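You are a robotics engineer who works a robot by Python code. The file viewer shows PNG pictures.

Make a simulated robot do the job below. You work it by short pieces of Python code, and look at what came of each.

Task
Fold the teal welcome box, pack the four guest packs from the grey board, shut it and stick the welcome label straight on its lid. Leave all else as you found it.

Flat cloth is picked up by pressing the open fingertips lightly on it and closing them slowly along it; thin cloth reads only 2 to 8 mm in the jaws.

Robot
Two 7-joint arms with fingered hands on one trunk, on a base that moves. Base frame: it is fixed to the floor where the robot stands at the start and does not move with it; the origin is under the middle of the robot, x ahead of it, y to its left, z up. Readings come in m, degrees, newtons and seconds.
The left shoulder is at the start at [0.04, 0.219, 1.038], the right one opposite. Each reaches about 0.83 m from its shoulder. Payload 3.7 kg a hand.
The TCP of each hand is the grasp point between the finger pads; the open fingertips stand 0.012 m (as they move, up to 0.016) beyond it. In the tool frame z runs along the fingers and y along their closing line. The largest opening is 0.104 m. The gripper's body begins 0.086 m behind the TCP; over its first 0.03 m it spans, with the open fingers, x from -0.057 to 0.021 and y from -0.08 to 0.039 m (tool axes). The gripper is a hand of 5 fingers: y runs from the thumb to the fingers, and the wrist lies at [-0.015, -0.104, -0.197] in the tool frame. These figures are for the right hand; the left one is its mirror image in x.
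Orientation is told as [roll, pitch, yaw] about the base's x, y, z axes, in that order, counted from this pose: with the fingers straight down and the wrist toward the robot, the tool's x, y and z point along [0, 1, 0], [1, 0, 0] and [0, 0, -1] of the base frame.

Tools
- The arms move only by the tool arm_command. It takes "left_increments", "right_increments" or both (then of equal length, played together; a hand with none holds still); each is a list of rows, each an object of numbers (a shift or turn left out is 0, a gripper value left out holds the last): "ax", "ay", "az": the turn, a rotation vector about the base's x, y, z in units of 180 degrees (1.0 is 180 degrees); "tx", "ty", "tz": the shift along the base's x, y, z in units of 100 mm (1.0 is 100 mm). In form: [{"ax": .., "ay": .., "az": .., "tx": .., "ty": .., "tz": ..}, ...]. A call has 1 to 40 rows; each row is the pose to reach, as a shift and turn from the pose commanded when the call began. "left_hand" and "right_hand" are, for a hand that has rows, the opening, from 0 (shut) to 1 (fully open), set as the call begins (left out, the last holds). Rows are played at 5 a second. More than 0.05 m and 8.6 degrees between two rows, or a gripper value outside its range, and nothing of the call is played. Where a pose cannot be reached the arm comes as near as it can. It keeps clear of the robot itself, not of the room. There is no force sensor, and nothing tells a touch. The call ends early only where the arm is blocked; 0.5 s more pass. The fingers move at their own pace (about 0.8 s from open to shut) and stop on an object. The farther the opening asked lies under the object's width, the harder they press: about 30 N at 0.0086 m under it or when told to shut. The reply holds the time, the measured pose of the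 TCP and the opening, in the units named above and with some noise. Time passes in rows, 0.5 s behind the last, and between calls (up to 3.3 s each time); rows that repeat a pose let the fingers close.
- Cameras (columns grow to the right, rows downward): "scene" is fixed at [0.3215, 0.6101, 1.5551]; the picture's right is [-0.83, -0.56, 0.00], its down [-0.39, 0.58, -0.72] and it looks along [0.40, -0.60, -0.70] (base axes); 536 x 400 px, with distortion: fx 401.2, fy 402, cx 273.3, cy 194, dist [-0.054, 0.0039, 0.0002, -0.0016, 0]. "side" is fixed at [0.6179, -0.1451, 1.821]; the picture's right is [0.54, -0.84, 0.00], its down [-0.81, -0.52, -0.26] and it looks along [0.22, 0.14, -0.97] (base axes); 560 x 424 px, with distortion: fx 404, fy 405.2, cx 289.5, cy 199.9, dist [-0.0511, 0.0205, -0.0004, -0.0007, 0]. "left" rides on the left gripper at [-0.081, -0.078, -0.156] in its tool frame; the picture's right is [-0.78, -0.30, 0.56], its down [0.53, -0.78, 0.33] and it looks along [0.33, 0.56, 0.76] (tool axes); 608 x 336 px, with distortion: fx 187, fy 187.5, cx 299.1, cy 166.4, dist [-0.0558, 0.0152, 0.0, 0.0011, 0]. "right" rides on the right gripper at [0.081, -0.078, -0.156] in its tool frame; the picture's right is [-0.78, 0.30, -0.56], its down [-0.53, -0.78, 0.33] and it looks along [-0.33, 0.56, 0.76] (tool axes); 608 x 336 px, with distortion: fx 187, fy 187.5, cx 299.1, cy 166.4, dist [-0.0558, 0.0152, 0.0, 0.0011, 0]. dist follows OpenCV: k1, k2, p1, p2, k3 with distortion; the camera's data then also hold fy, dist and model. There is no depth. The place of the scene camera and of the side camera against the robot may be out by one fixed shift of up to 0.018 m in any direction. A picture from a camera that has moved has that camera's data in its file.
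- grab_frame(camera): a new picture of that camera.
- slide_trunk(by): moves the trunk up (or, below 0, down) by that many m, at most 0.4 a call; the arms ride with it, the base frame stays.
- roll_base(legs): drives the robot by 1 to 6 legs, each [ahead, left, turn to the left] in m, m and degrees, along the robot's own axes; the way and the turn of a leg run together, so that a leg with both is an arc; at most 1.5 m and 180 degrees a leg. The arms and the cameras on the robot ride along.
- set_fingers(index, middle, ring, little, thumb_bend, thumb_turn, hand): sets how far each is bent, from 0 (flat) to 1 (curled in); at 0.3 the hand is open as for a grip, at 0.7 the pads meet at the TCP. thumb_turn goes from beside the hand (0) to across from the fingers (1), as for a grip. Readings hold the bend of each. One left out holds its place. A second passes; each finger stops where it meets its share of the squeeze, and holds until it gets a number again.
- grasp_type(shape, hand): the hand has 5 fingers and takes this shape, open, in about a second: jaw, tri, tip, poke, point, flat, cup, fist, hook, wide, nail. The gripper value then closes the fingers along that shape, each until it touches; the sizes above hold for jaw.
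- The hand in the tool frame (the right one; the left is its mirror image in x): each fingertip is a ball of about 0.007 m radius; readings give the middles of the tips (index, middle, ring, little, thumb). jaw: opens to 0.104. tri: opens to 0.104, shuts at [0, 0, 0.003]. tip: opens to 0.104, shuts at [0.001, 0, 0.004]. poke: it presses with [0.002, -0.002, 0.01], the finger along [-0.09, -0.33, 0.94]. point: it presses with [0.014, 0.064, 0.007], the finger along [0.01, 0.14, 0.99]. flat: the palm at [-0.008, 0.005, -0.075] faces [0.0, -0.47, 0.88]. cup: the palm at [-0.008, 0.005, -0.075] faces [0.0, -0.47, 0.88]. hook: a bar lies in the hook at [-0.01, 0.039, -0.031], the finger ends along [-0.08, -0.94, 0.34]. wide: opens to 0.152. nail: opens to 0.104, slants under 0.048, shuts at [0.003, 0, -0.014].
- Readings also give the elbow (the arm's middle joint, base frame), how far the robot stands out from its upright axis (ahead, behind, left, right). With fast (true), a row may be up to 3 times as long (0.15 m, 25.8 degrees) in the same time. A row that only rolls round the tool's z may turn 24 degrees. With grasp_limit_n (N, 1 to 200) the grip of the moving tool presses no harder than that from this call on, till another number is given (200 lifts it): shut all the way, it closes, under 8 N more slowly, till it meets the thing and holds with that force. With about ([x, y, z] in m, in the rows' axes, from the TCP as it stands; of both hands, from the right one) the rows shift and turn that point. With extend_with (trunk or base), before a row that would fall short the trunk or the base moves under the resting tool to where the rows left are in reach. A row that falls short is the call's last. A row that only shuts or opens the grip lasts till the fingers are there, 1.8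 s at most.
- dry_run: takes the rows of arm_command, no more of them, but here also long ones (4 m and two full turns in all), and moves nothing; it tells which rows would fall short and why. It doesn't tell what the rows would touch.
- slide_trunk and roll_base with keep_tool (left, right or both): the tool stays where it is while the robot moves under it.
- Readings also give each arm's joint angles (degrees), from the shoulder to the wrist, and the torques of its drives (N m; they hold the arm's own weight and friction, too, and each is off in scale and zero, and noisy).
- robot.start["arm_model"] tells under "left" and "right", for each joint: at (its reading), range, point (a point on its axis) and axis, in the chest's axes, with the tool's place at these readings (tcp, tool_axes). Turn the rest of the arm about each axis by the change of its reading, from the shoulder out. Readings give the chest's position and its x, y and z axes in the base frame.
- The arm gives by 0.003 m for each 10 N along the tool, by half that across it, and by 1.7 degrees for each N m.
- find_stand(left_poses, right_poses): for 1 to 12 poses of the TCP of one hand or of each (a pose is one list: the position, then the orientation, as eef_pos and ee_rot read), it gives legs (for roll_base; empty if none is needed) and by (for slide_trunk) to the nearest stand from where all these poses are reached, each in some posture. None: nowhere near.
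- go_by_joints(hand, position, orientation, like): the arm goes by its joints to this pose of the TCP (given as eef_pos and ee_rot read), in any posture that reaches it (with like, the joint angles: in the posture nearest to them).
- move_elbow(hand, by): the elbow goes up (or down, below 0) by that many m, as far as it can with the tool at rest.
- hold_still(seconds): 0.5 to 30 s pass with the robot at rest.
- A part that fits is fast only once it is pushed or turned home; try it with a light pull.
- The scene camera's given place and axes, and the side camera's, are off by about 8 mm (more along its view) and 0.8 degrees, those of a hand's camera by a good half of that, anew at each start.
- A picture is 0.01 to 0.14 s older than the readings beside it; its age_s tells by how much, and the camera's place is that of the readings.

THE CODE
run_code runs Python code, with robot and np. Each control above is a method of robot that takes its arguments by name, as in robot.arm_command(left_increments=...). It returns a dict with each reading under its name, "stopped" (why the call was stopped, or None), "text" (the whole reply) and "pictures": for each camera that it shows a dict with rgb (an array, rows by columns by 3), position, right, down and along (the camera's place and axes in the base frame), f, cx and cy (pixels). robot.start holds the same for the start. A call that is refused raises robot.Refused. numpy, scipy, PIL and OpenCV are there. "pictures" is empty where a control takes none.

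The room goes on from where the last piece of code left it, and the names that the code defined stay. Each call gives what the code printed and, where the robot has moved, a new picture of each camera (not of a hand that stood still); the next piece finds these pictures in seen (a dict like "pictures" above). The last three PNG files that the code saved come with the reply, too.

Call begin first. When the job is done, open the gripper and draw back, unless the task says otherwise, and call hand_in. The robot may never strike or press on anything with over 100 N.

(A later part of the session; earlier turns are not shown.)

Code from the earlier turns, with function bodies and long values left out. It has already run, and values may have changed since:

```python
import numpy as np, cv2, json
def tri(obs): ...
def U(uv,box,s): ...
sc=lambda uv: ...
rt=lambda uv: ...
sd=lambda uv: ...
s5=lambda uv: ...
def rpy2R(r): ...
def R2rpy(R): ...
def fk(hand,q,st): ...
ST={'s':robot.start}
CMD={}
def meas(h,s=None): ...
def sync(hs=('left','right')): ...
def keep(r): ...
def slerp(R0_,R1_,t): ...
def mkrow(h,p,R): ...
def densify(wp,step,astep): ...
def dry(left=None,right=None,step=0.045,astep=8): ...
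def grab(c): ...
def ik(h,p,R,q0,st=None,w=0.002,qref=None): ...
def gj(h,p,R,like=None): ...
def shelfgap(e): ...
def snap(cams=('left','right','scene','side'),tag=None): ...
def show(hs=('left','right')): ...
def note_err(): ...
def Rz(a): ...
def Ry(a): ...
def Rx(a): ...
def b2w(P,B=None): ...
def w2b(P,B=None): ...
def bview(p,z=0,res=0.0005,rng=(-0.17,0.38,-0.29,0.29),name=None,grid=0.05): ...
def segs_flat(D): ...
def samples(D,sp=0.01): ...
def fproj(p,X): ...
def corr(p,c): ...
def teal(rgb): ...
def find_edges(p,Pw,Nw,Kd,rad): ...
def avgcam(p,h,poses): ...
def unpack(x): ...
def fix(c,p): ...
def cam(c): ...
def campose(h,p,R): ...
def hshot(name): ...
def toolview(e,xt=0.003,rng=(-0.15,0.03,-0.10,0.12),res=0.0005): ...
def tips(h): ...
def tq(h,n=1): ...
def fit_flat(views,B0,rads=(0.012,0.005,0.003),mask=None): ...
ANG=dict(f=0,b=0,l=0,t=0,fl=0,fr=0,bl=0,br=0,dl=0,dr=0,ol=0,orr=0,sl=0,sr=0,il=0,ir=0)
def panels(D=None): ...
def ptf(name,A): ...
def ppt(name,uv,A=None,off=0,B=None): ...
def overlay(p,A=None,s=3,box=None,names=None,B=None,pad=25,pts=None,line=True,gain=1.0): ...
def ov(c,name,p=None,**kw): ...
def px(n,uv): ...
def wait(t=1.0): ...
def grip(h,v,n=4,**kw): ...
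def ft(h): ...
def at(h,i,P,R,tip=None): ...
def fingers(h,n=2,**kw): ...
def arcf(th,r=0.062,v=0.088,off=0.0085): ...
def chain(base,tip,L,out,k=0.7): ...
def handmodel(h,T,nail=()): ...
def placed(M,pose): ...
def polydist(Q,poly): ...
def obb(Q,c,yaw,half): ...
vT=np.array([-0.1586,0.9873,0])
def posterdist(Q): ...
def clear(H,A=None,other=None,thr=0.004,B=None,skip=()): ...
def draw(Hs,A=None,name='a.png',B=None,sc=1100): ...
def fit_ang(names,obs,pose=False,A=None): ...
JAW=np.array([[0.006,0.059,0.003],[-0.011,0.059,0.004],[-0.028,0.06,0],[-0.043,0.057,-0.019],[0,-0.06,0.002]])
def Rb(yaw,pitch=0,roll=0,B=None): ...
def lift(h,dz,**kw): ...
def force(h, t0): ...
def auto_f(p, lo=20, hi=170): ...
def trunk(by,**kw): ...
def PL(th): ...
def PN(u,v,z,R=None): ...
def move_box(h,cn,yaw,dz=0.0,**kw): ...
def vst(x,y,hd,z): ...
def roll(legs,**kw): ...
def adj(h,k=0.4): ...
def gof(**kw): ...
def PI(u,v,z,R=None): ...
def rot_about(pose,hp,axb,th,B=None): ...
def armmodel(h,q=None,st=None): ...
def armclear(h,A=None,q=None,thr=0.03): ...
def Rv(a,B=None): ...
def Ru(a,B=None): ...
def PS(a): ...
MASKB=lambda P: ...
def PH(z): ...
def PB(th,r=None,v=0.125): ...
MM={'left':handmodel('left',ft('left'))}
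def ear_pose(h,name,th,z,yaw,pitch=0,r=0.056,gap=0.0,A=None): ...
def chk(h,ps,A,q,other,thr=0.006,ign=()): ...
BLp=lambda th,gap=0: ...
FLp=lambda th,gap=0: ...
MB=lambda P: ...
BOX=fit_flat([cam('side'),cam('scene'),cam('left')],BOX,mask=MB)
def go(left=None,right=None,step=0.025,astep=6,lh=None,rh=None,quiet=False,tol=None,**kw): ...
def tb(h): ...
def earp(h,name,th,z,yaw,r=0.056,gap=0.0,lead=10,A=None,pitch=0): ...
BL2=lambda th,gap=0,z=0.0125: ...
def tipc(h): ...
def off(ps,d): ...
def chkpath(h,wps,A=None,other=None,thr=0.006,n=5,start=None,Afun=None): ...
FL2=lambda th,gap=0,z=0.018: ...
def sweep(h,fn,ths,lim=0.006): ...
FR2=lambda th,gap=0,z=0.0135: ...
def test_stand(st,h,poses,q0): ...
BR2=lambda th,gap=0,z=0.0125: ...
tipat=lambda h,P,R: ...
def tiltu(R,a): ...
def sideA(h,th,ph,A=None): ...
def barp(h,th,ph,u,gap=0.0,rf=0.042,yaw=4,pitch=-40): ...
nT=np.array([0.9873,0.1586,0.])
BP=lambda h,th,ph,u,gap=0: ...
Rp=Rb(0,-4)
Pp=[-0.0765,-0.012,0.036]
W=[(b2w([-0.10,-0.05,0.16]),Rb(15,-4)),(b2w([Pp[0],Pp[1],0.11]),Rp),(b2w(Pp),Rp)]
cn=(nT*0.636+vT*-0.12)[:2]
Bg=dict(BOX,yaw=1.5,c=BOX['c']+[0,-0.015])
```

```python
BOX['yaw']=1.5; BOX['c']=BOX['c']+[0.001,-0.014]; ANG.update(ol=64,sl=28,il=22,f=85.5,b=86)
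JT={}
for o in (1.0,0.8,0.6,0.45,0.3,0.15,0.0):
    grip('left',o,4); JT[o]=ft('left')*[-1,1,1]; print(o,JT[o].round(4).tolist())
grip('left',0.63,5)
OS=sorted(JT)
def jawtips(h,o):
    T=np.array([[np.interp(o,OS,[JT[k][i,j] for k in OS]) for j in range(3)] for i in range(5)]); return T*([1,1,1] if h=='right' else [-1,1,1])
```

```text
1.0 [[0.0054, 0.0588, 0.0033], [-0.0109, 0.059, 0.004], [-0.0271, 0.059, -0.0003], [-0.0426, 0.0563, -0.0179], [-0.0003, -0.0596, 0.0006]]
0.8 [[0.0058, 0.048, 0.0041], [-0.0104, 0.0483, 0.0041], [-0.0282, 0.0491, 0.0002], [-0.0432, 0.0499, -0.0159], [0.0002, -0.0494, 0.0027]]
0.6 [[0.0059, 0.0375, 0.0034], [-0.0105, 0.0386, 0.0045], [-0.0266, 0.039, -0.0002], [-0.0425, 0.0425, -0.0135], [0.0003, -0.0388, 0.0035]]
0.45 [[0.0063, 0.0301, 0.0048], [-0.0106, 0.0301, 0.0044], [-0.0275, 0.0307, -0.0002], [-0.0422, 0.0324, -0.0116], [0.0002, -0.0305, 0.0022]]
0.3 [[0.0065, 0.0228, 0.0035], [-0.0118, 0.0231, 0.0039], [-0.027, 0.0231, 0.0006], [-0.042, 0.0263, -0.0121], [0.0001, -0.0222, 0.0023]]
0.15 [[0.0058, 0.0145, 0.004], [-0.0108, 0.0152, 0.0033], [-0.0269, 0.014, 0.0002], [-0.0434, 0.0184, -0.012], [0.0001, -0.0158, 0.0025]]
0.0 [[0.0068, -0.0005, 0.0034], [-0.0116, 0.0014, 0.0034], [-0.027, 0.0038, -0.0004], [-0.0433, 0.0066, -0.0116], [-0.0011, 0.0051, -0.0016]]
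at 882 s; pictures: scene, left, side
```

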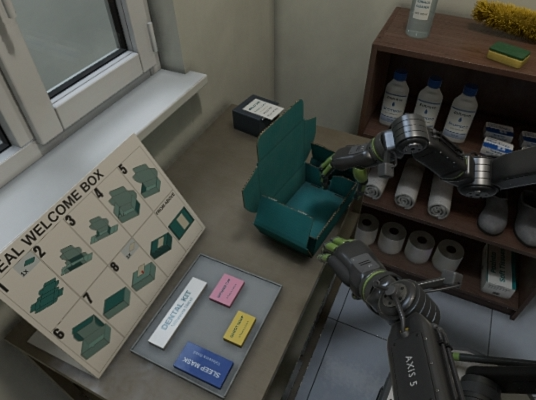

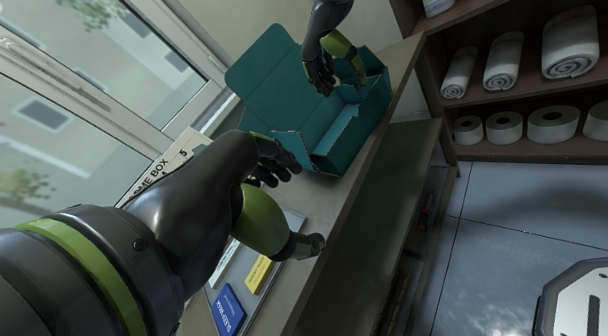

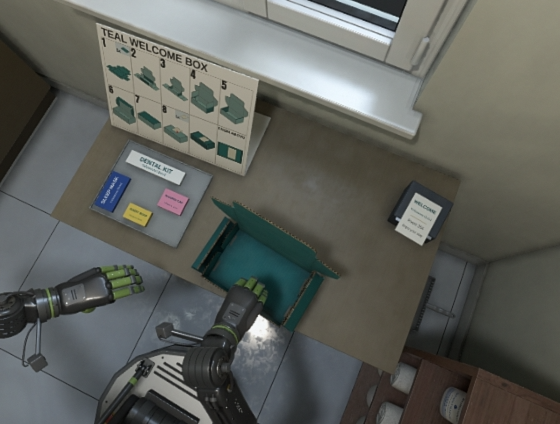

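```python
JT[0.0]=np.array([[0.006,0.007,0.004],[-0.011,0.007,0.004],[-0.027,0.008,0],[-0.042,0.01,-0.012],[0,-0.008,0.003]])
def rollp(h,th,ph,zt=None,rf=0.05,pitch=None,o=None,gap=0.0,u=-0.008,tgap=0.0005,yaw=90):
    s=1 if h=='left' else -1; A=sideA(h,th,ph); inn,out=('il','ol') if s>0 else ('ir','orr')
    Pf=w2b(ppt(inn,[(u,s*(0.1936+rf))],A,-0.0092-gap)[0])
    if zt is not None:
        Pt=w2b(ppt(out,[(u,s*(0.1144+zt))],A,-0.0092-tgap)[0]); d=Pf-Pt; w=np.hypot(d[1],d[2]); o=(w-0.0145)/0.104; pitch=-np.degrees(np.arctan2(d[2],-s*d[1]))
    R=Rb(-s*yaw,pitch); tip=np.array([0,0.007+0.052*o,0.004])
    return (b2w(Pf)-R@tip,R),float(o),float(pitch)
HR=lambda z:(b2w([0.002,-0.042,z]),Rb(14,-0.7))
MM['right']=handmodel('right',jawtips('right',0.72))
print(chk('right',HR(0.0095),ANG,np.array(ST['s']['right_joint angles']),None,thr=0.012))
oth=placed(MM['right'],HR(0.0095)); q=np.array(ST['s']['left_joint angles'])
PRE=[(64,50,0.012),(70,52,0),(80,56,0),(88,62,0),(90,75,0)]
ROLL=[(75,0.051),(90,0.049),(105,0.046),(120,0.042),(135,0.037),(150,0.032),(165,0.027),(178,0.024)]
_,o0,p0=rollp('left',90,75,0.051); print(o0,p0)
for th,ph,g in PRE:
    ps,o,p_=rollp('left',th,ph,pitch=p0,o=o0+0.03,gap=g); MM['left']=handmodel('left',jawtips('left',o))
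    q,c_,e=chk('left',ps,sideA('left',th,ph),q,oth,thr=0.005); print(th,ph,round(o,2),round(p_),np.round(q),c_,e)
for ph,zt in ROLL:
    ps,o,p_=rollp('left',90,ph,zt); MM['left']=handmodel('left',jawtips('left',o))
    q,c_,e=chk('left',ps,sideA('left',90,ph),q,oth,thr=0.005); print(ph,round(o,2),round(p_),np.round(q),c_,e)
```

```text
(array([ 38.2124,  16.1464, -31.5297,  80.1794,  21.3777, -69.8736,  17.0566]), {'idx2:base': 10.7, 'idxT:base': -0.8, 'mid2:base': 7.3, 'midT:base': -1.2, 'rngT:base': 3.0, 'thT:base': -1.1, 'lit2:b': 9.6, 'litT:b': 9.4, 'mid1:b': -0.1, 'mid2:b': -0.1, 'midT:b': 6.5, 'rng1:b': 2.9, 'rng2:b': 2.9, 'rngT:b': 5.3, 'cuff:ir': 11.0, 'idxT:table': 1.4, 'mid2:table': 9.5, 'midT:table': 1.0, 'rngT:table': 5.2, 'thT:table': 1.1}, (np.float64(0.0), np.float64(0.222)))
0.5936196261203162 -38.716464018178016
64 50 0.62 -39 [  75.    9. -122.    8.   17.   89.   70.] {} (np.float64(0.0037), '')
70 52 0.62 -39 [  75.    7. -121.    8.   16.   88.   70.] {'idxT:il': 0.9, 'mid2:il': 2.3, 'midT:il': -0.3, 'rngT:il': 3.9} (np.float64(0.0027), '')
80 56 0.62 -39 [  74.    5. -121.    8.   16.   85.   71.] {'idxT:il': 0.8, 'midT:il': -0.3, 'rngT:il': 4.3} (np.float64(0.0021), '')
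88 62 0.62 -39 [  74.    3. -121.    8.   16.   83.   70.] {'idxT:il': 0.6, 'midT:il': -0.2, 'rngT:il': 4.4} (np.float64(0.0027), '')
90 75 0.62 -39 [  72.    2. -121.    8.   16.   82.   70.] {'thT:fl': 3.1, 'thT:ol': 3.6, 'idxT:il': 0.4, 'midT:il': -0.1, 'rngT:il': 4.3} (np.float64(0.0043), '')
75 0.59 -39 [  73.    2. -121.    8.   16.   81.   70.] {'thT:fl': 0.7, 'thT:ol': 1.1, 'idxT:il': 0.4, 'midT:il': -0.1, 'rngT:il': 4.4} (np.float64(0.0041), '')
90 0.57 -30 [  75.   -0. -125.    8.   12.   79.   74.] {'thT:fl': 0.6, 'thT:ol': 1.1, 'idxT:il': 0.2, 'midT:il': -0.1, 'rngT:il': 4.2} (np.float64(0.0007), '')
105 0.53 -21 [  80.    2. -129.   18.    8.   70.   77.] {'thT:fl': 0.5, 'thT:ol': 1.0, 'idxT:il': -0.1, 'midT:il': -0.1, 'rngT:il': 3.9} (np.float64(0.0), '')
120 0.48 -14 [  83.    1. -133.   22.    5.   66.   80.] {'thT:fl': 0.3, 'thT:ol': 0.8, 'idxT:il': -0.4, 'midT:il': -0.2, 'rngT:il': 3.5} (np.float64(0.0), '')
135 0.41 -8 [  84.   -1. -137.   22.    2.   65.   84.] {'thT:fl': 0.0, 'thT:ol': 0.4, 'idxT:il': -0.2, 'midT:il': -0.0, 'rngT:il': 2.9} (np.float64(0.0), '')
150 0.32 -3 [  84.   -3. -140.   21.   -1.   64.   87.] {'thT:fl': -0.4, 'thT:ol': -0.0, 'idxT:il': 0.4, 'midT:il': 0.5, 'rngT:il': 2.2} (np.float64(0.0), '')
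165 0.22 1 [  84.   -5. -142.   19.   -2.   64.   89.] {'thT:fl': 0.2, 'thT:ol': 0.6, 'idxT:il': 0.2, 'midT:il': 0.7, 'rngT:il': 1.0} (np.float64(0.0), '')
178 0.11 4 [  84.   -6. -144.   19.   -4.   65.   90.] {'thT:fl': 0.7, 'thT:ol': 1.1, 'idxT:il': -0.0, 'midT:il': 0.6, 'rngT:il': 0.3} (np.float64(0.0), '')
at 882 s; pictures: none, as the robot has not moved
```

```python
gof(left=(b2w([-0.03,0.27,0.17]),Rb(-70,-25)),quiet=True)
roll([[0.09,0.01,-3]],keep_tool='both')
HR=lambda z:(b2w([-0.005,-0.042,z]),Rb(14,-0.7)); MM['right']=handmodel('right',jawtips('right',0.68))
print(chk('right',HR(0.0095),ANG,np.array(ST['s']['right_joint angles']),None,thr=0.012))
oth=placed(MM['right'],HR(0.0095)); q=np.array(ST['s']['left_joint angles'])
for th,ph,g in PRE[::2]:
    ps,o,p_=rollp('left',th,ph,pitch=p0,o=o0+0.03,gap=g); MM['left']=handmodel('left',jawtips('left',o))
    q,c_,e=chk('left',ps,sideA('left',th,ph),q,oth,thr=-0.001); print(th,ph,round(o,2),round(p_),np.round(q),c_,e)
for ph,zt in ROLL[1::2]:
    ps,o,p_=rollp('left',90,ph,zt); MM['left']=handmodel('left',jawtips('left',o))
    q,c_,e=chk('left',ps,sideA('left',90,ph),q,oth,thr=-0.001); print(ph,round(o,2),round(p_),np.round(q),c_,e)
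```

```text
base [0.1273 0.0325 1.4   ] [0.1288, 0.0319, 1.135]
left [0.6111 0.2384 0.9337] [  0.2 -25.  -68.7] err mm [-0.3  1.  -1.2] deg [ 0.  -0.2 -0.1] open 0.0639 
   q [51.3, 61.6, -50.2, 98.0, 119.8, -52.5, -55.0] elbow [0.2916, 0.5252, 1.043] 
right [ 0.5708 -0.0407  0.8907] [-0.3 -4.1  8.9] err mm [-2.3  0.6  0.5] deg [-0.1 -0.2 -0.2] open 0.0627 
   q [31.4, 16.2, -36.0, 126.8, 11.3, -106.1, 36.3] elbow [0.3505, -0.259, 0.8795] gap 0.214
(array([ 26.7753,  21.4807, -33.5094, 102.6203,  19.0493, -77.1329,  23.485 ]), {'idx2:base': 10.6, 'idxT:base': -0.7, 'mid2:base': 6.7, 'midT:base': -1.3, 'rngT:base': 3.1, 'thT:base': -1.2, 'mid1:b': 7.7, 'mid2:b': 7.7, 'rng1:b': 10.3, 'rng2:b': 10.3, 'idxT:table': 1.5, 'mid2:table': 8.9, 'midT:table': 0.9, 'rngT:table': 5.3, 'thT:table': 1.0}, (np.float64(0.0), np.float64(0.191)))
64 50 0.62 -39 [ 48.  36. -48.  70. 129. -70. -85.] {} (np.float64(0.0), '')
80 56 0.62 -39 [ 48.  32. -51.  71. 127. -64. -82.] {} (np.float64(0.0), '')
90 75 0.62 -39 [ 48.  28. -52.  69. 125. -62. -84.] {} (np.float64(0.0), '')
90 0.57 -30 [ 52.  28. -58.  72. 118. -59. -75.] {} (np.float64(0.0), '')
120 0.48 -14 [ 59.  27. -67.  74. 104. -59. -61.] {} (np.float64(0.0), '')
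150 0.32 -3 [ 64.  25. -73.  74.  96. -61. -53.] {} (np.float64(0.0), '')
178 0.11 4 [ 66.  23. -76.  73.  92. -64. -48.] {} (np.float64(0.0), '')
at 888 s; pictures: scene, left, side
```

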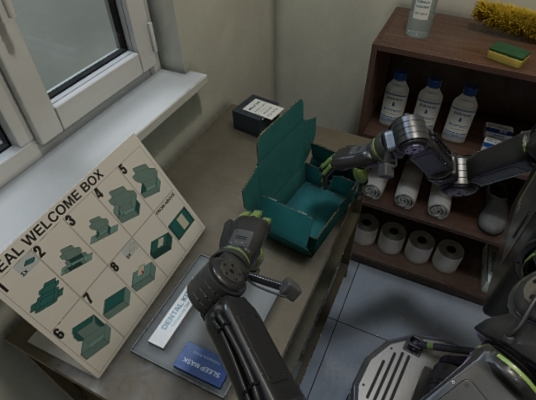

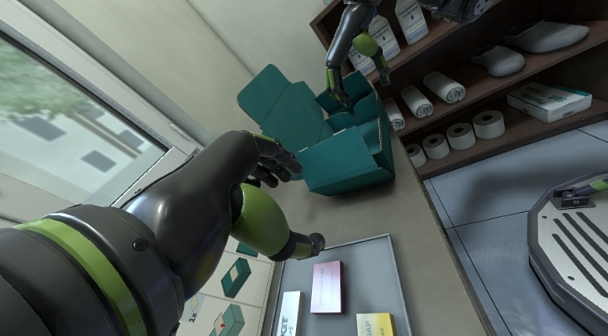

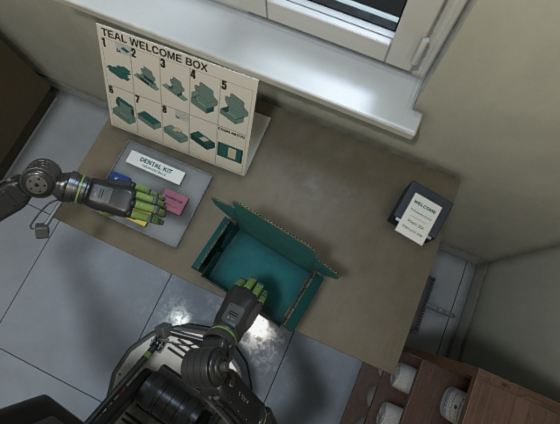

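```python
gof(right=[(b2w([-0.02,-0.035,0.125]),Rb(14,-1)),HR(0.10)],rh=0.68,quiet=True); gof(right=HR(0.02),step=0.015,quiet=True)
t0R=tq('right').copy()
for z in (0.010,0.003,-0.002):
    go(right=HR(z),quiet=True,tol=0.018); print(z,force('right',t0R))
print(tb('right').round(4))
PP=[rollp('left',th,ph,pitch=p0,o=o0+0.03,gap=g)[0] for th,ph,g in PRE]
gof(left=[off(PP[0],[0,0.03,0.02]),PP[0]],lh=o0+0.03,step=0.015,grasp_limit_n=15)
go(left=PP[1:],step=0.006); print(tb('left').round(4))
A=sideA('left',90,75)
ov('side','b.png',A=A); ov('right','c.png',A=A,box=(120,20,400,260)); ov('left','a.png',A=A,box=(200,40,460,280))
```

```text
0.01 [ 1.   0.8 -1.6]
0.003 [  1.8   1.8 -10.4]
-0.002 [  1.6   2.5 -15.3]
[[ 0.0365 -0.0241  0.0061]
 [ 0.0396 -0.0404  0.0076]
 [ 0.0449 -0.0566  0.0104]
 [ 0.0493 -0.0712  0.0238]
 [-0.0468 -0.0516  0.0068]]
left [0.6343 0.1477 0.8672] [  0.  -38.6 -88.2] err mm [-1.   2.  -0.8] deg [0.1 0.  0.3] open 0.0639 
   q [47.7, 36.4, -47.8, 69.9, 129.1, -69.6, -84.3] elbow [0.3604, 0.433, 0.9688] 
left [0.6376 0.063  0.8405] [  0.  -38.6 -88.2] err mm [ 0.2 -2.2 -0.3] deg [0.1 0.  0.3] open 0.0639 
   q [47.8, 27.7, -52.5, 68.5, 125.6, -61.4, -83.9] elbow [0.3796, 0.3906, 0.9502] 
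[[-0.0141  0.0612  0.0987]
 [ 0.0034  0.0619  0.0972]
 [ 0.0196  0.0636  0.1005]
 [ 0.0348  0.07    0.1119]
 [-0.0086  0.1242  0.0481]]
b.png side (175, 171, 365, 357) 5.4
c.png right (120, 20, 400, 260) 4.2
a.png left (200, 40, 460, 280) 4.2
at 900 s; pictures: scene, right, left, side, b.png, c.png, a.png
```

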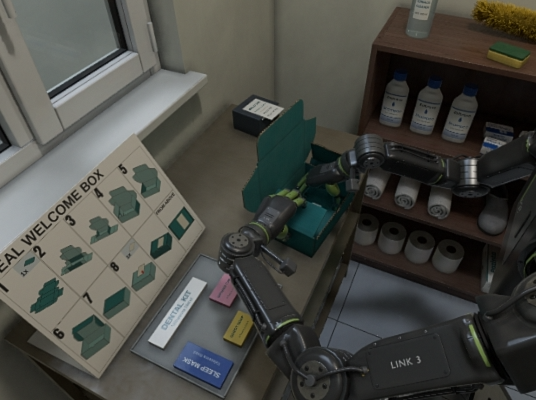

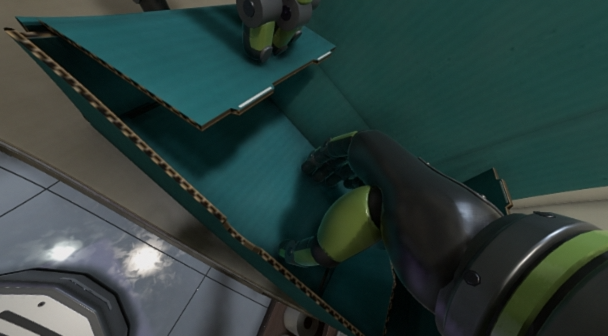

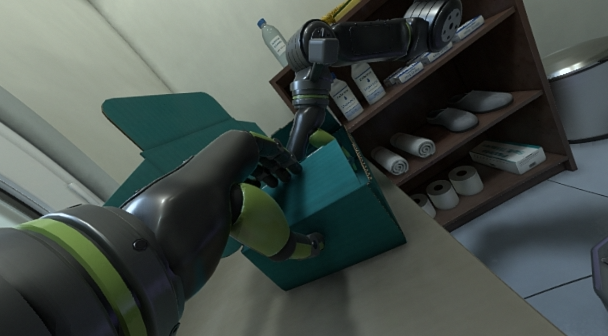

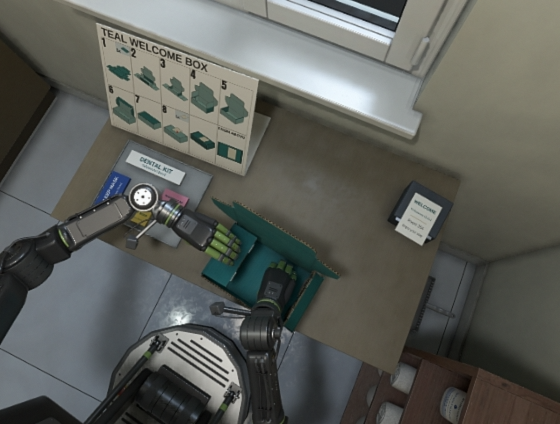

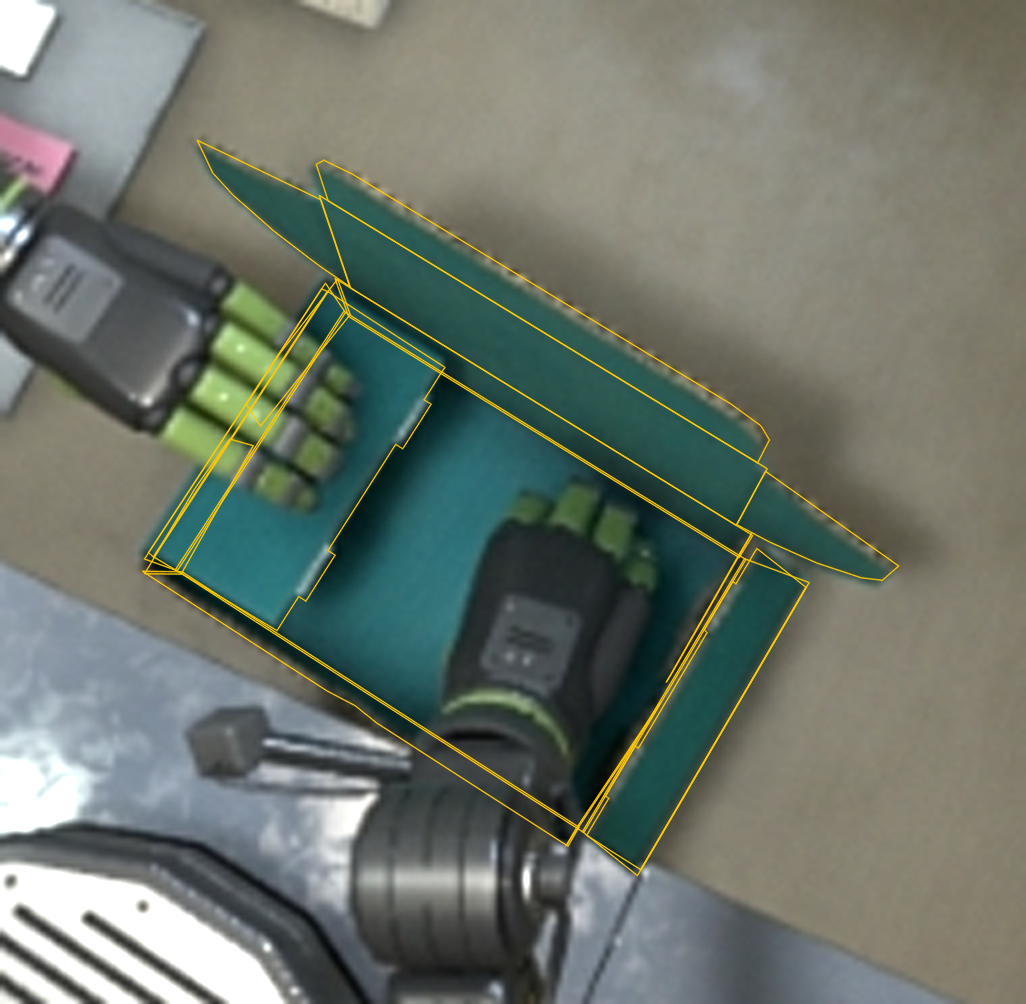

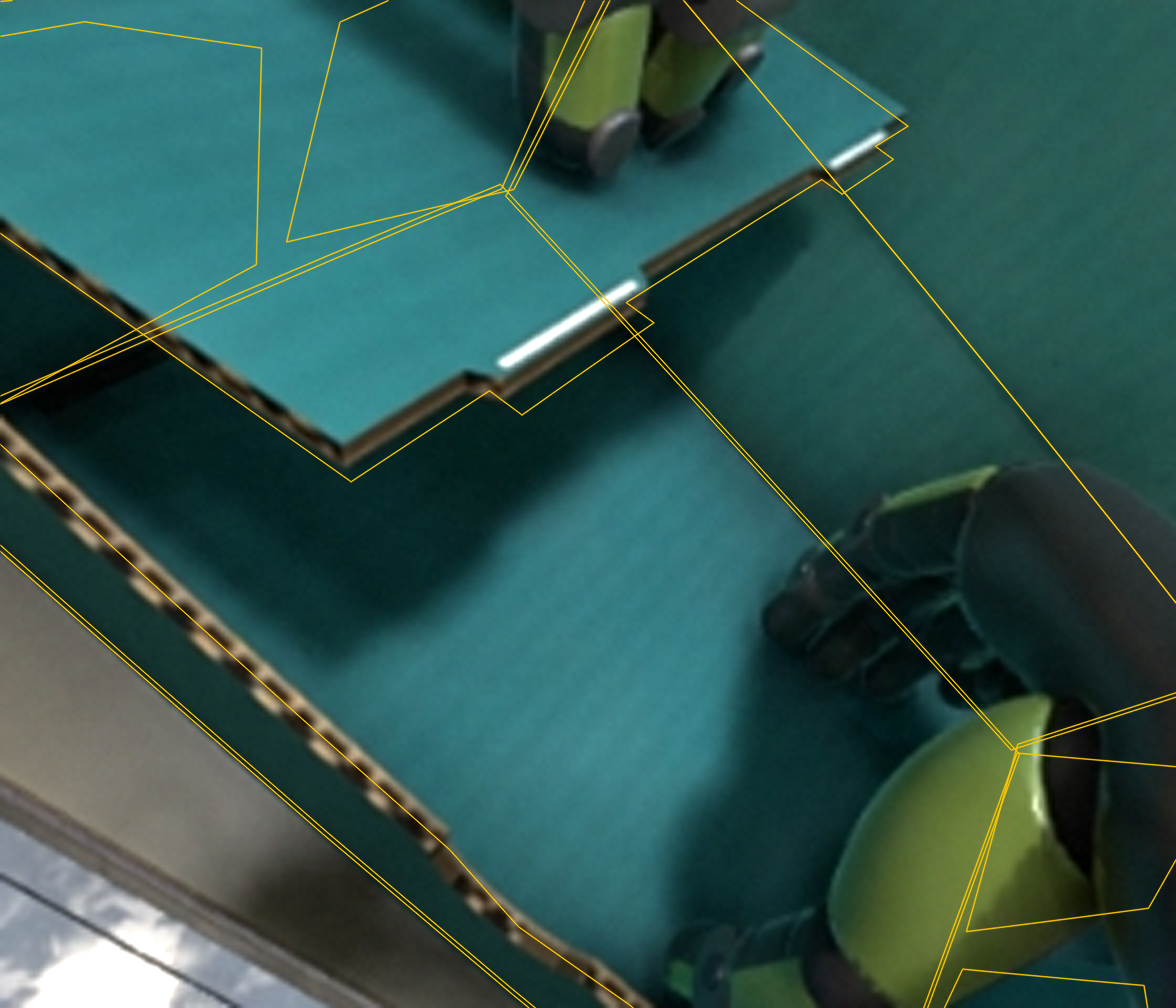

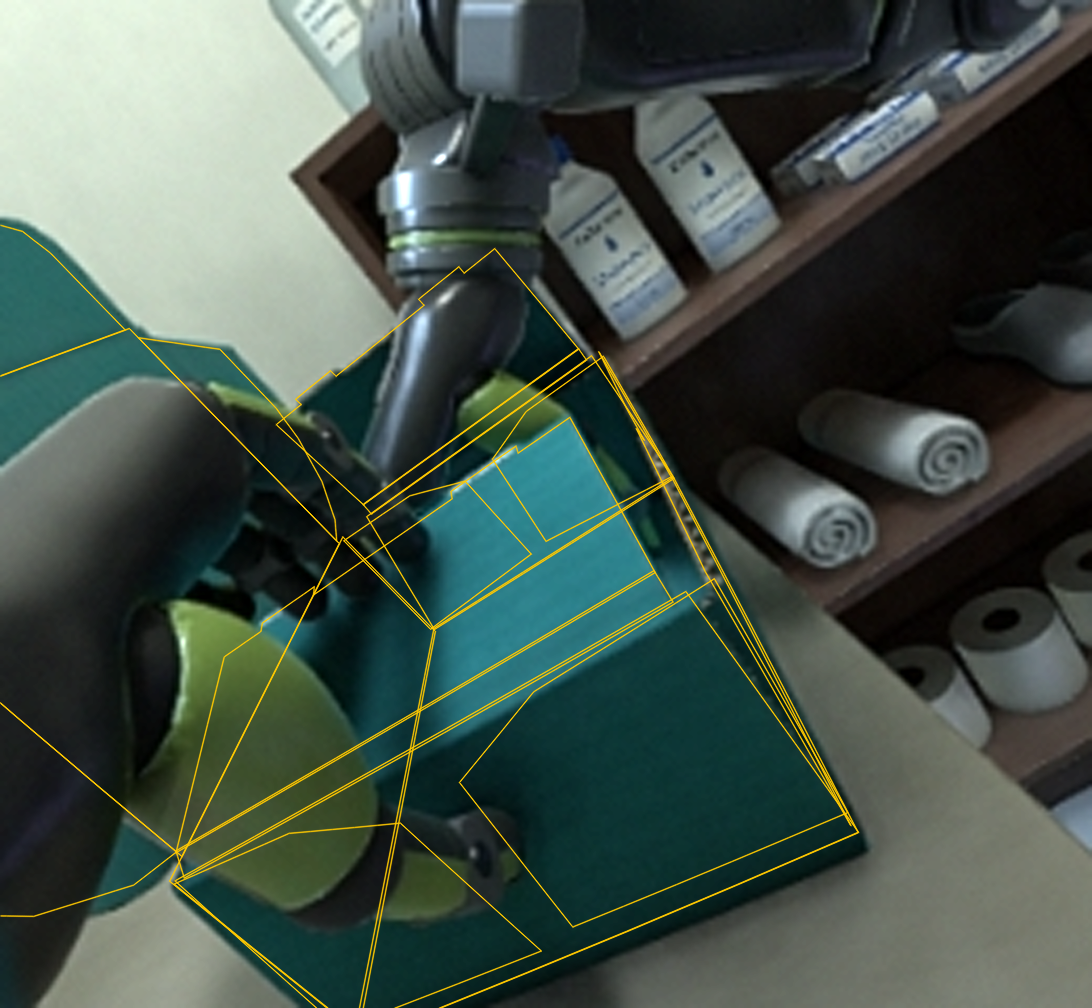

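```python
def sideA(h,th,ph,A=None):
    A=dict(A or ANG); s1=min(90,ph*0.8) if ph<112.5 else 90
    A.update({'orr':th,'sr':s1,'ir':ph-s1} if h=='right' else {'ol':th,'sl':s1,'il':ph-s1}); return A
def dorolls(h,L,**kw):
    for ph,zt in L:
        ps,o,p_=rollp(h,90,ph,zt,**kw); go(**{h:[ps,ps],h[0]+'h':o},step=0.005,astep=3,quiet=True)
        T=tb(h); print(ph,round(o,2),(T[[0,1,2,4]][:,1:]*1000).round(1).tolist(),((meas(h)[0]-CMD[h][0])*1000).round(1))
dorolls('left',ROLL[1:5])
A=sideA('left',90,135)
ov('side','b.png',A=A); ov('right','c.png',A=A,box=(0,0,400,260)); ov('left','a.png',A=A,box=(200,40,460,280))
```

```text
90 0.57 [[57.6, 82.3], [57.0, 82.3], [62.4, 83.4], [124.6, 47.5]] [ 1.3 -0.3 -0.2]
105 0.53 [[58.6, 68.6], [56.7, 69.8], [62.4, 71.5], [124.5, 46.9]] [1.1 0.7 1.6]
120 0.48 [[62.2, 56.2], [59.9, 56.6], [63.2, 60.9], [122.9, 45.6]] [1.2 0.8 2.8]
135 0.41 [[68.5, 42.6], [66.0, 43.3], [70.8, 46.3], [123.8, 38.1]] [0.7 0.6 1.1]
b.png side (175, 171, 365, 357) 5.4
c.png right (0, 0, 400, 260) 3.0
a.png left (200, 40, 460, 280) 4.2
at 905 s; pictures: scene, left, side, b.png, c.png, a.png
```

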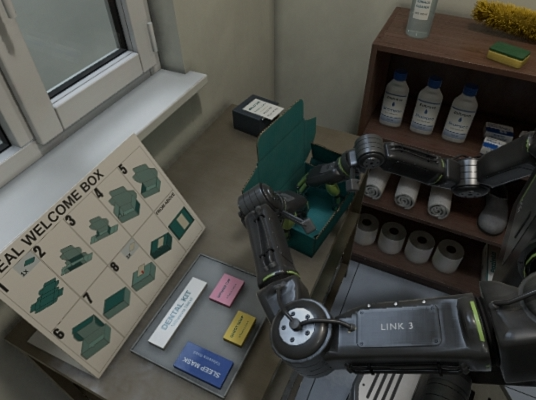

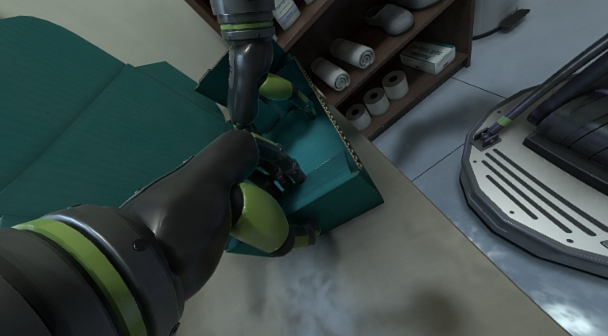

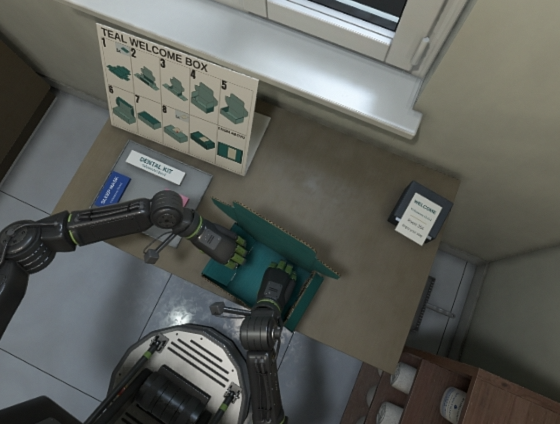

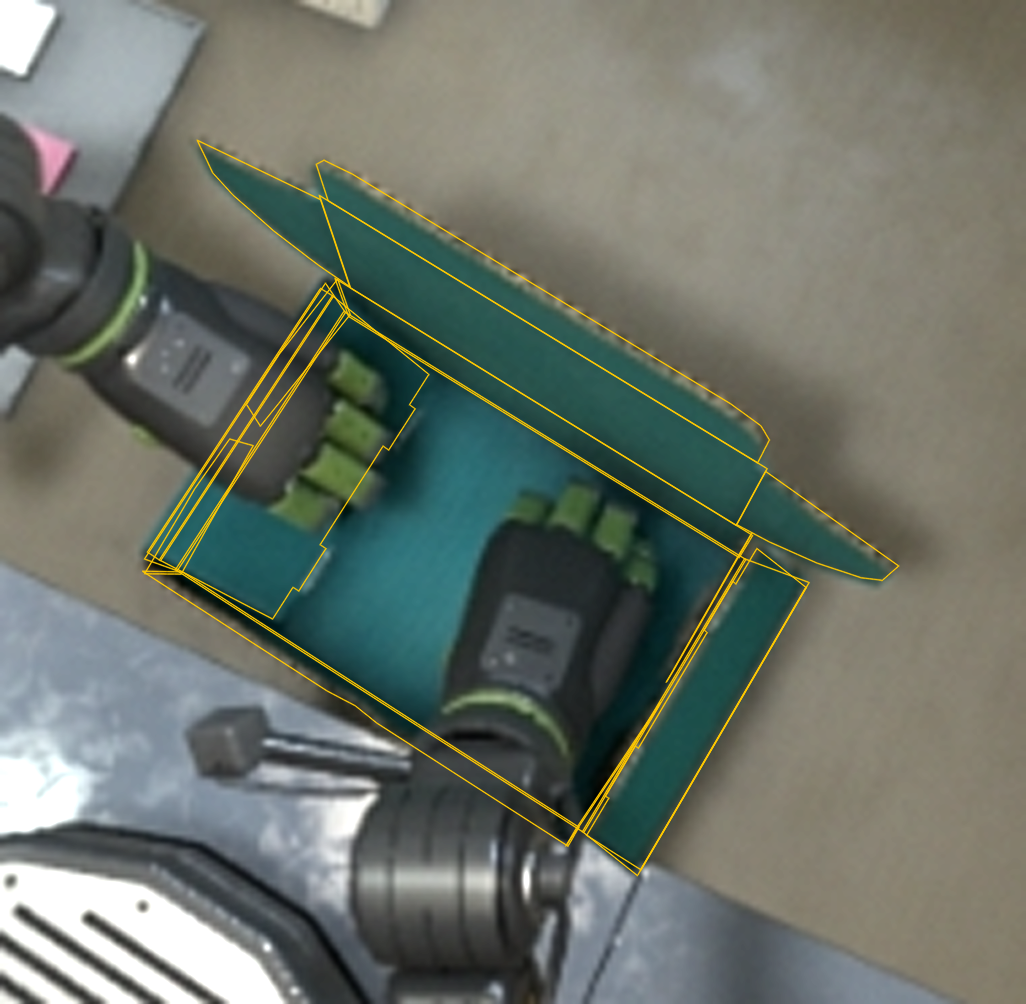

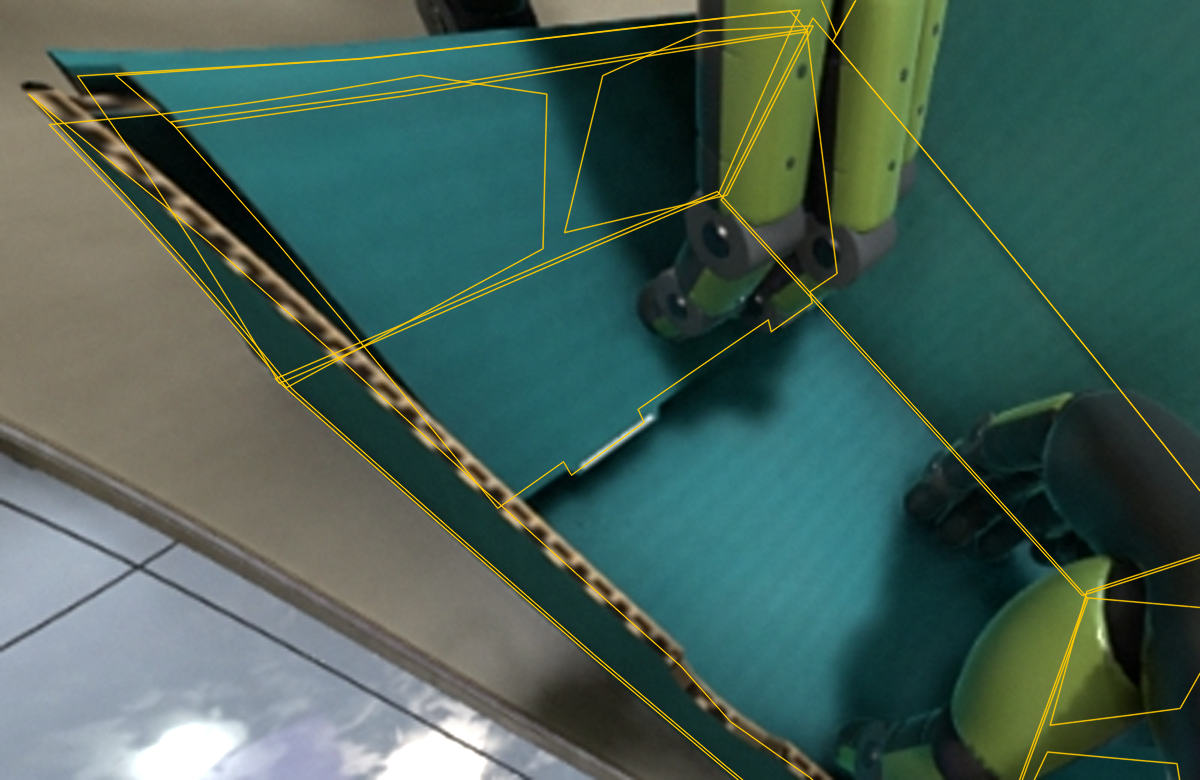

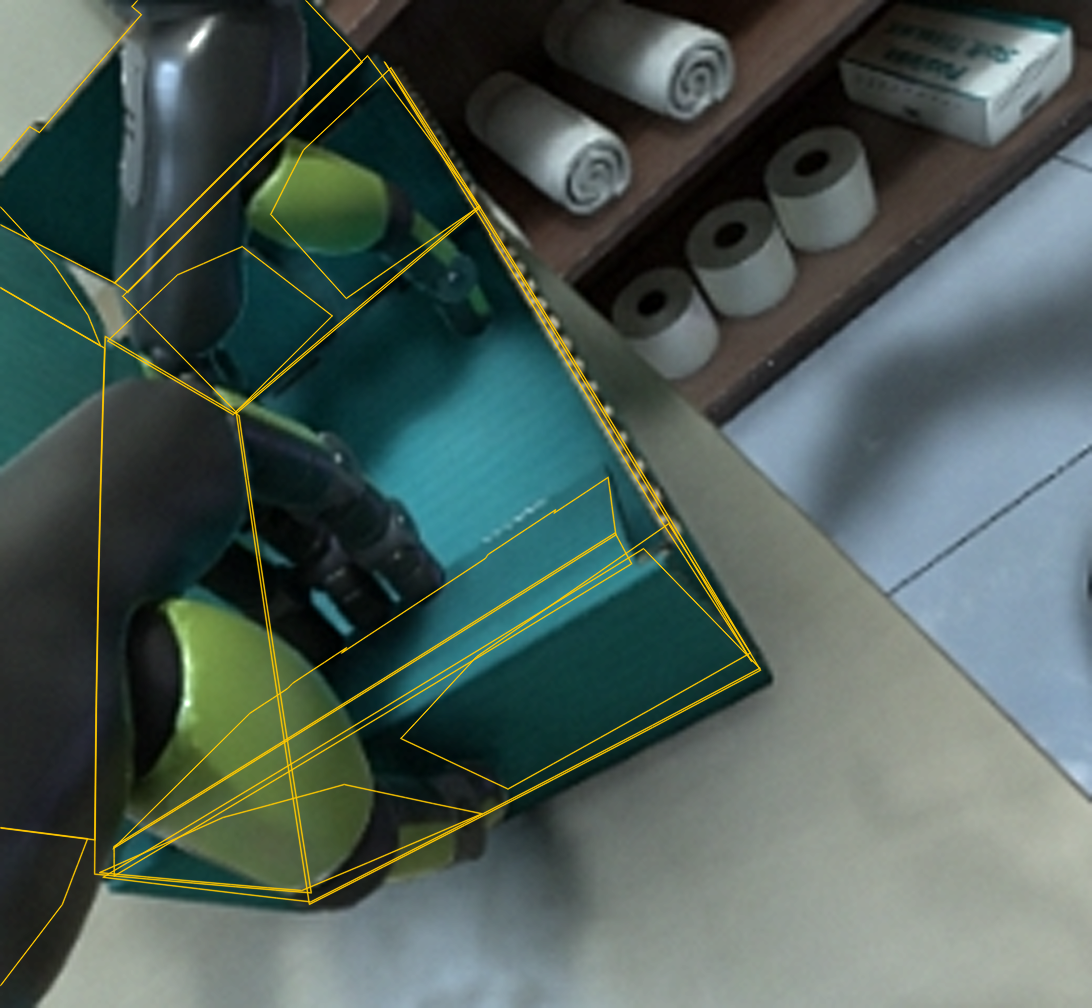

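```python
dorolls('left',ROLL[5:7])
ov('right','a.png',A=sideA('left',90,165),box=(0,0,330,200),line=False)
dorolls('left',ROLL[7:])
A=sideA('left',90,178)
ov('side','b.png',A=A); ov('right','c.png',A=A,box=(0,0,330,200),line=False,gain=2.2)
```

```text
150 0.32 [[81.2, 35.3], [80.1, 35.2], [79.6, 38.5], [123.3, 36.0]] [2.9 2.5 2.4]
165 0.22 [[89.6, 30.9], [89.4, 30.3], [88.8, 32.3], [123.7, 31.8]] [1.4 2.4 4.1]
a.png right (0, 0, 330, 200) 3.6
178 0.11 [[91.0, 30.9], [89.6, 31.8], [90.5, 32.8], [123.9, 34.2]] [ 1.4 -2.2  7.9]
b.png side (175, 171, 365, 357) 5.4
c.png right (0, 0, 330, 200) 3.6
at 908 s; pictures: scene, left, side, a.png, b.png, c.png
```

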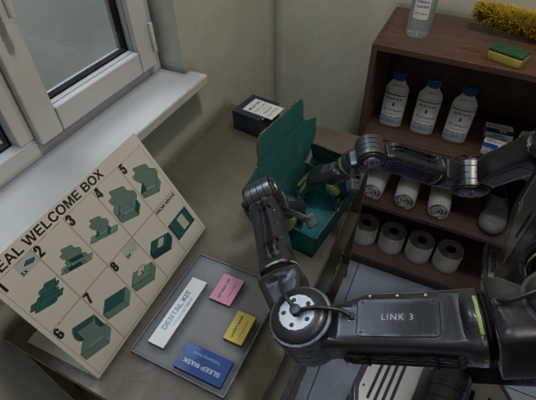

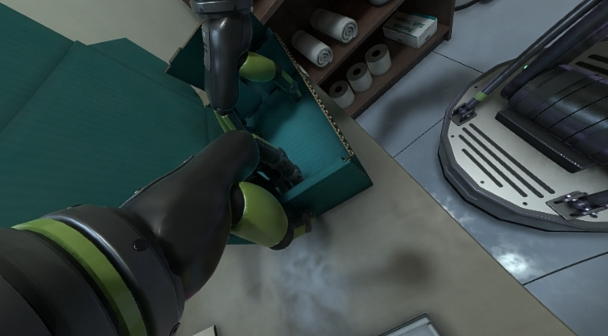

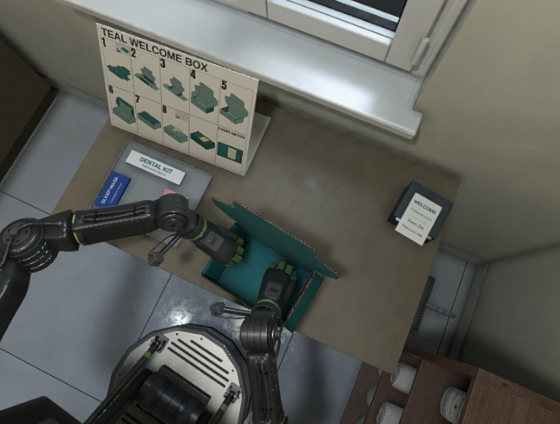

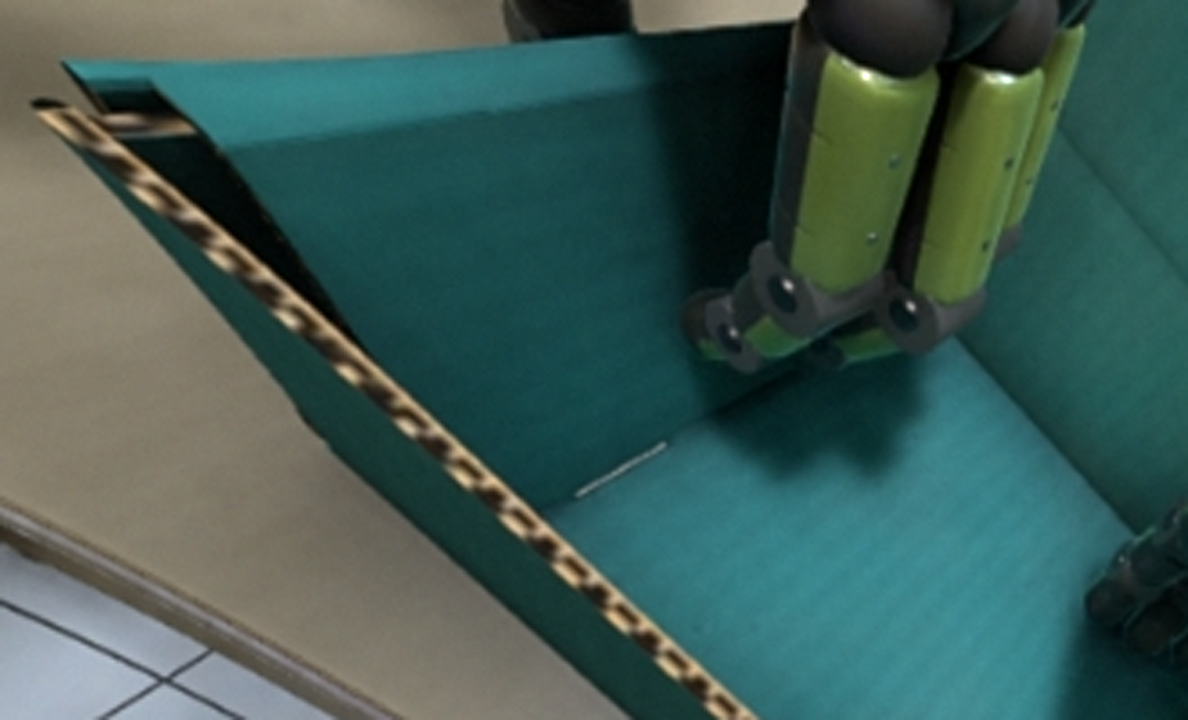

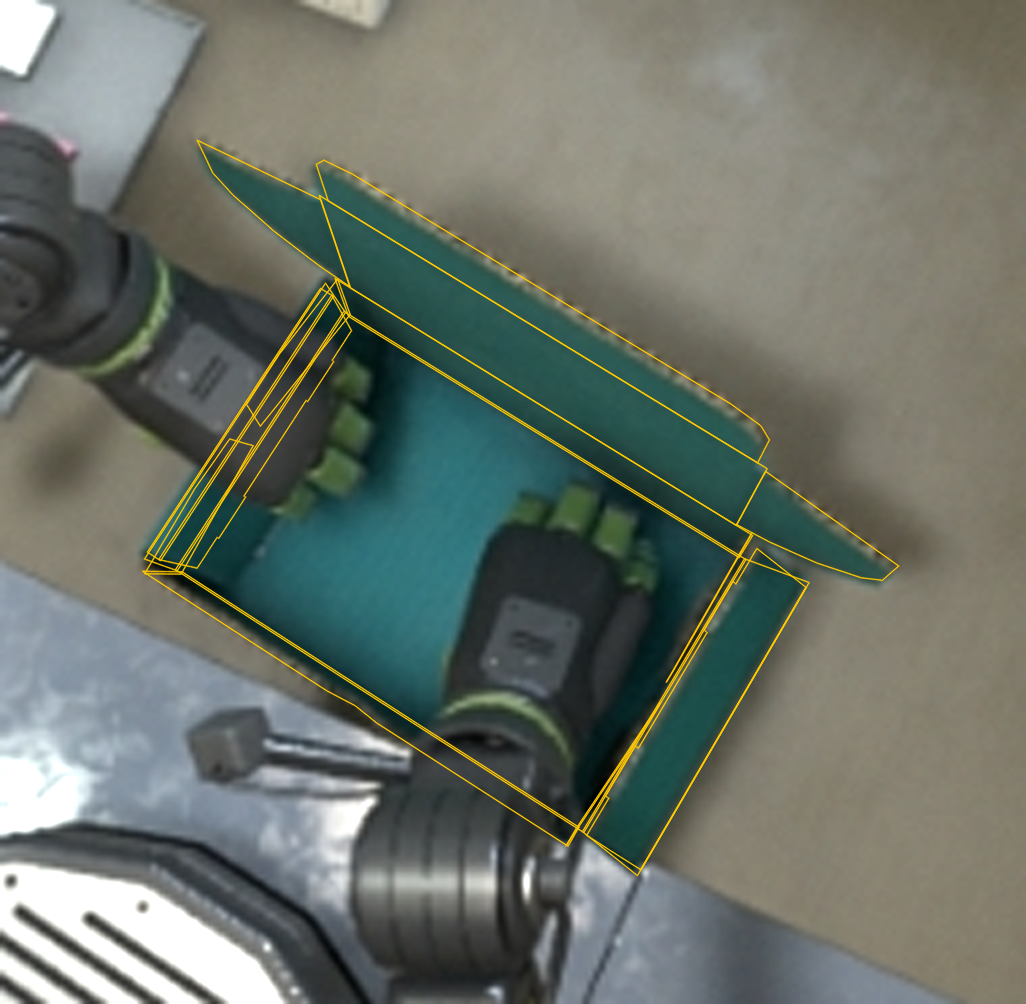

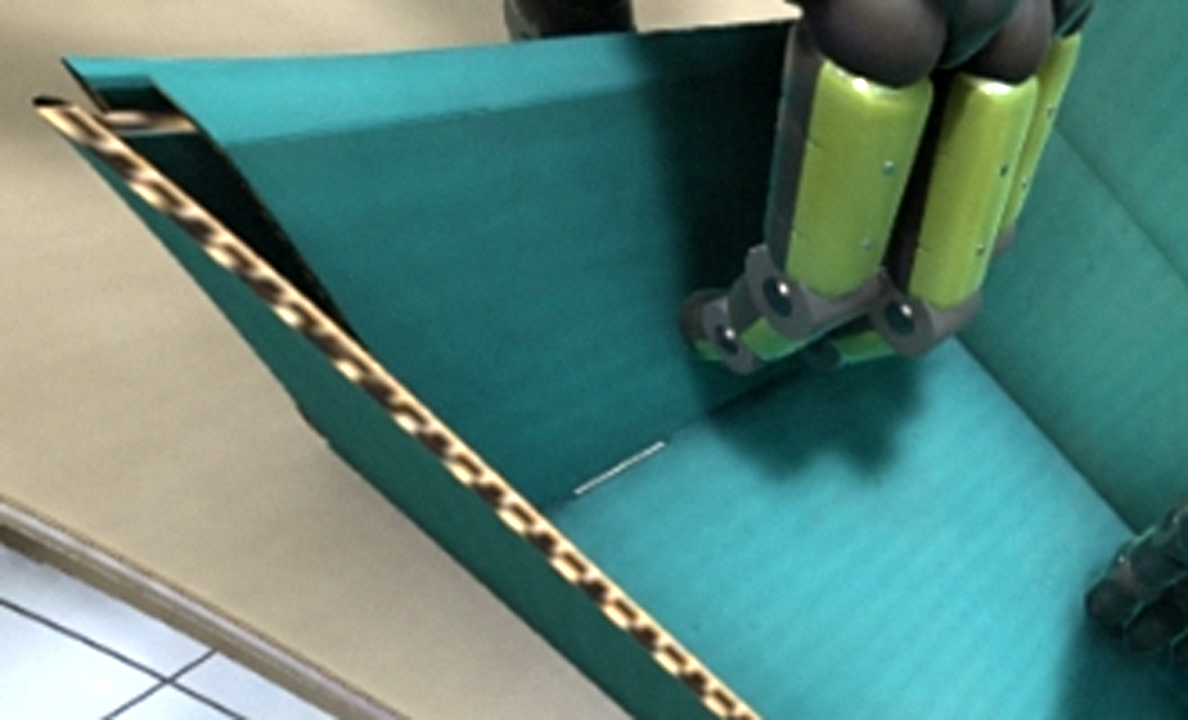

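```python
def rep(h): T=tb(h); print((T[[0,1,2,4]][:,1:]*1000).round(1).tolist(),((meas(h)[0]-CMD[h][0])*1000).round(1),round(ST['s'][h+'_gripper'] if h+'_gripper' in ST['s'] else -1,4))
for dz in (0.005,0.005,0.004):
    go(left=[off(CMD['left'],[0,0,dz])]*2,step=0.003,quiet=True); rep('left')
ov('right','c.png',A=A,box=(0,0,330,200),line=False,gain=2.2)
print([k for k in ST['s'] if k.startswith('left')])
```

```text
[[91.1, 30.5], [90.5, 31.1], [90.7, 33.4], [123.0, 34.7]] [ 1.7 -2.   3.7] -1
[[93.4, 31.5], [92.2, 32.1], [93.0, 34.8], [124.4, 35.3]] [ 2.3 -0.5 -0.7] -1
[[93.2, 31.9], [93.3, 33.1], [92.8, 35.7], [124.2, 36.4]] [ 0.5 -0.8 -3.6] -1
c.png right (0, 0, 330, 200) 3.6
['left_eef_pos', 'left_ee_rot', 'left_opening', 'left_shape', 'left_bend', 'left_fingertips', 'left_joint angles', 'left_joint torques', 'left_elbow', "left joints allow a turn about the tool's z of"]
at 910 s; pictures: scene, left, side, c.png
```

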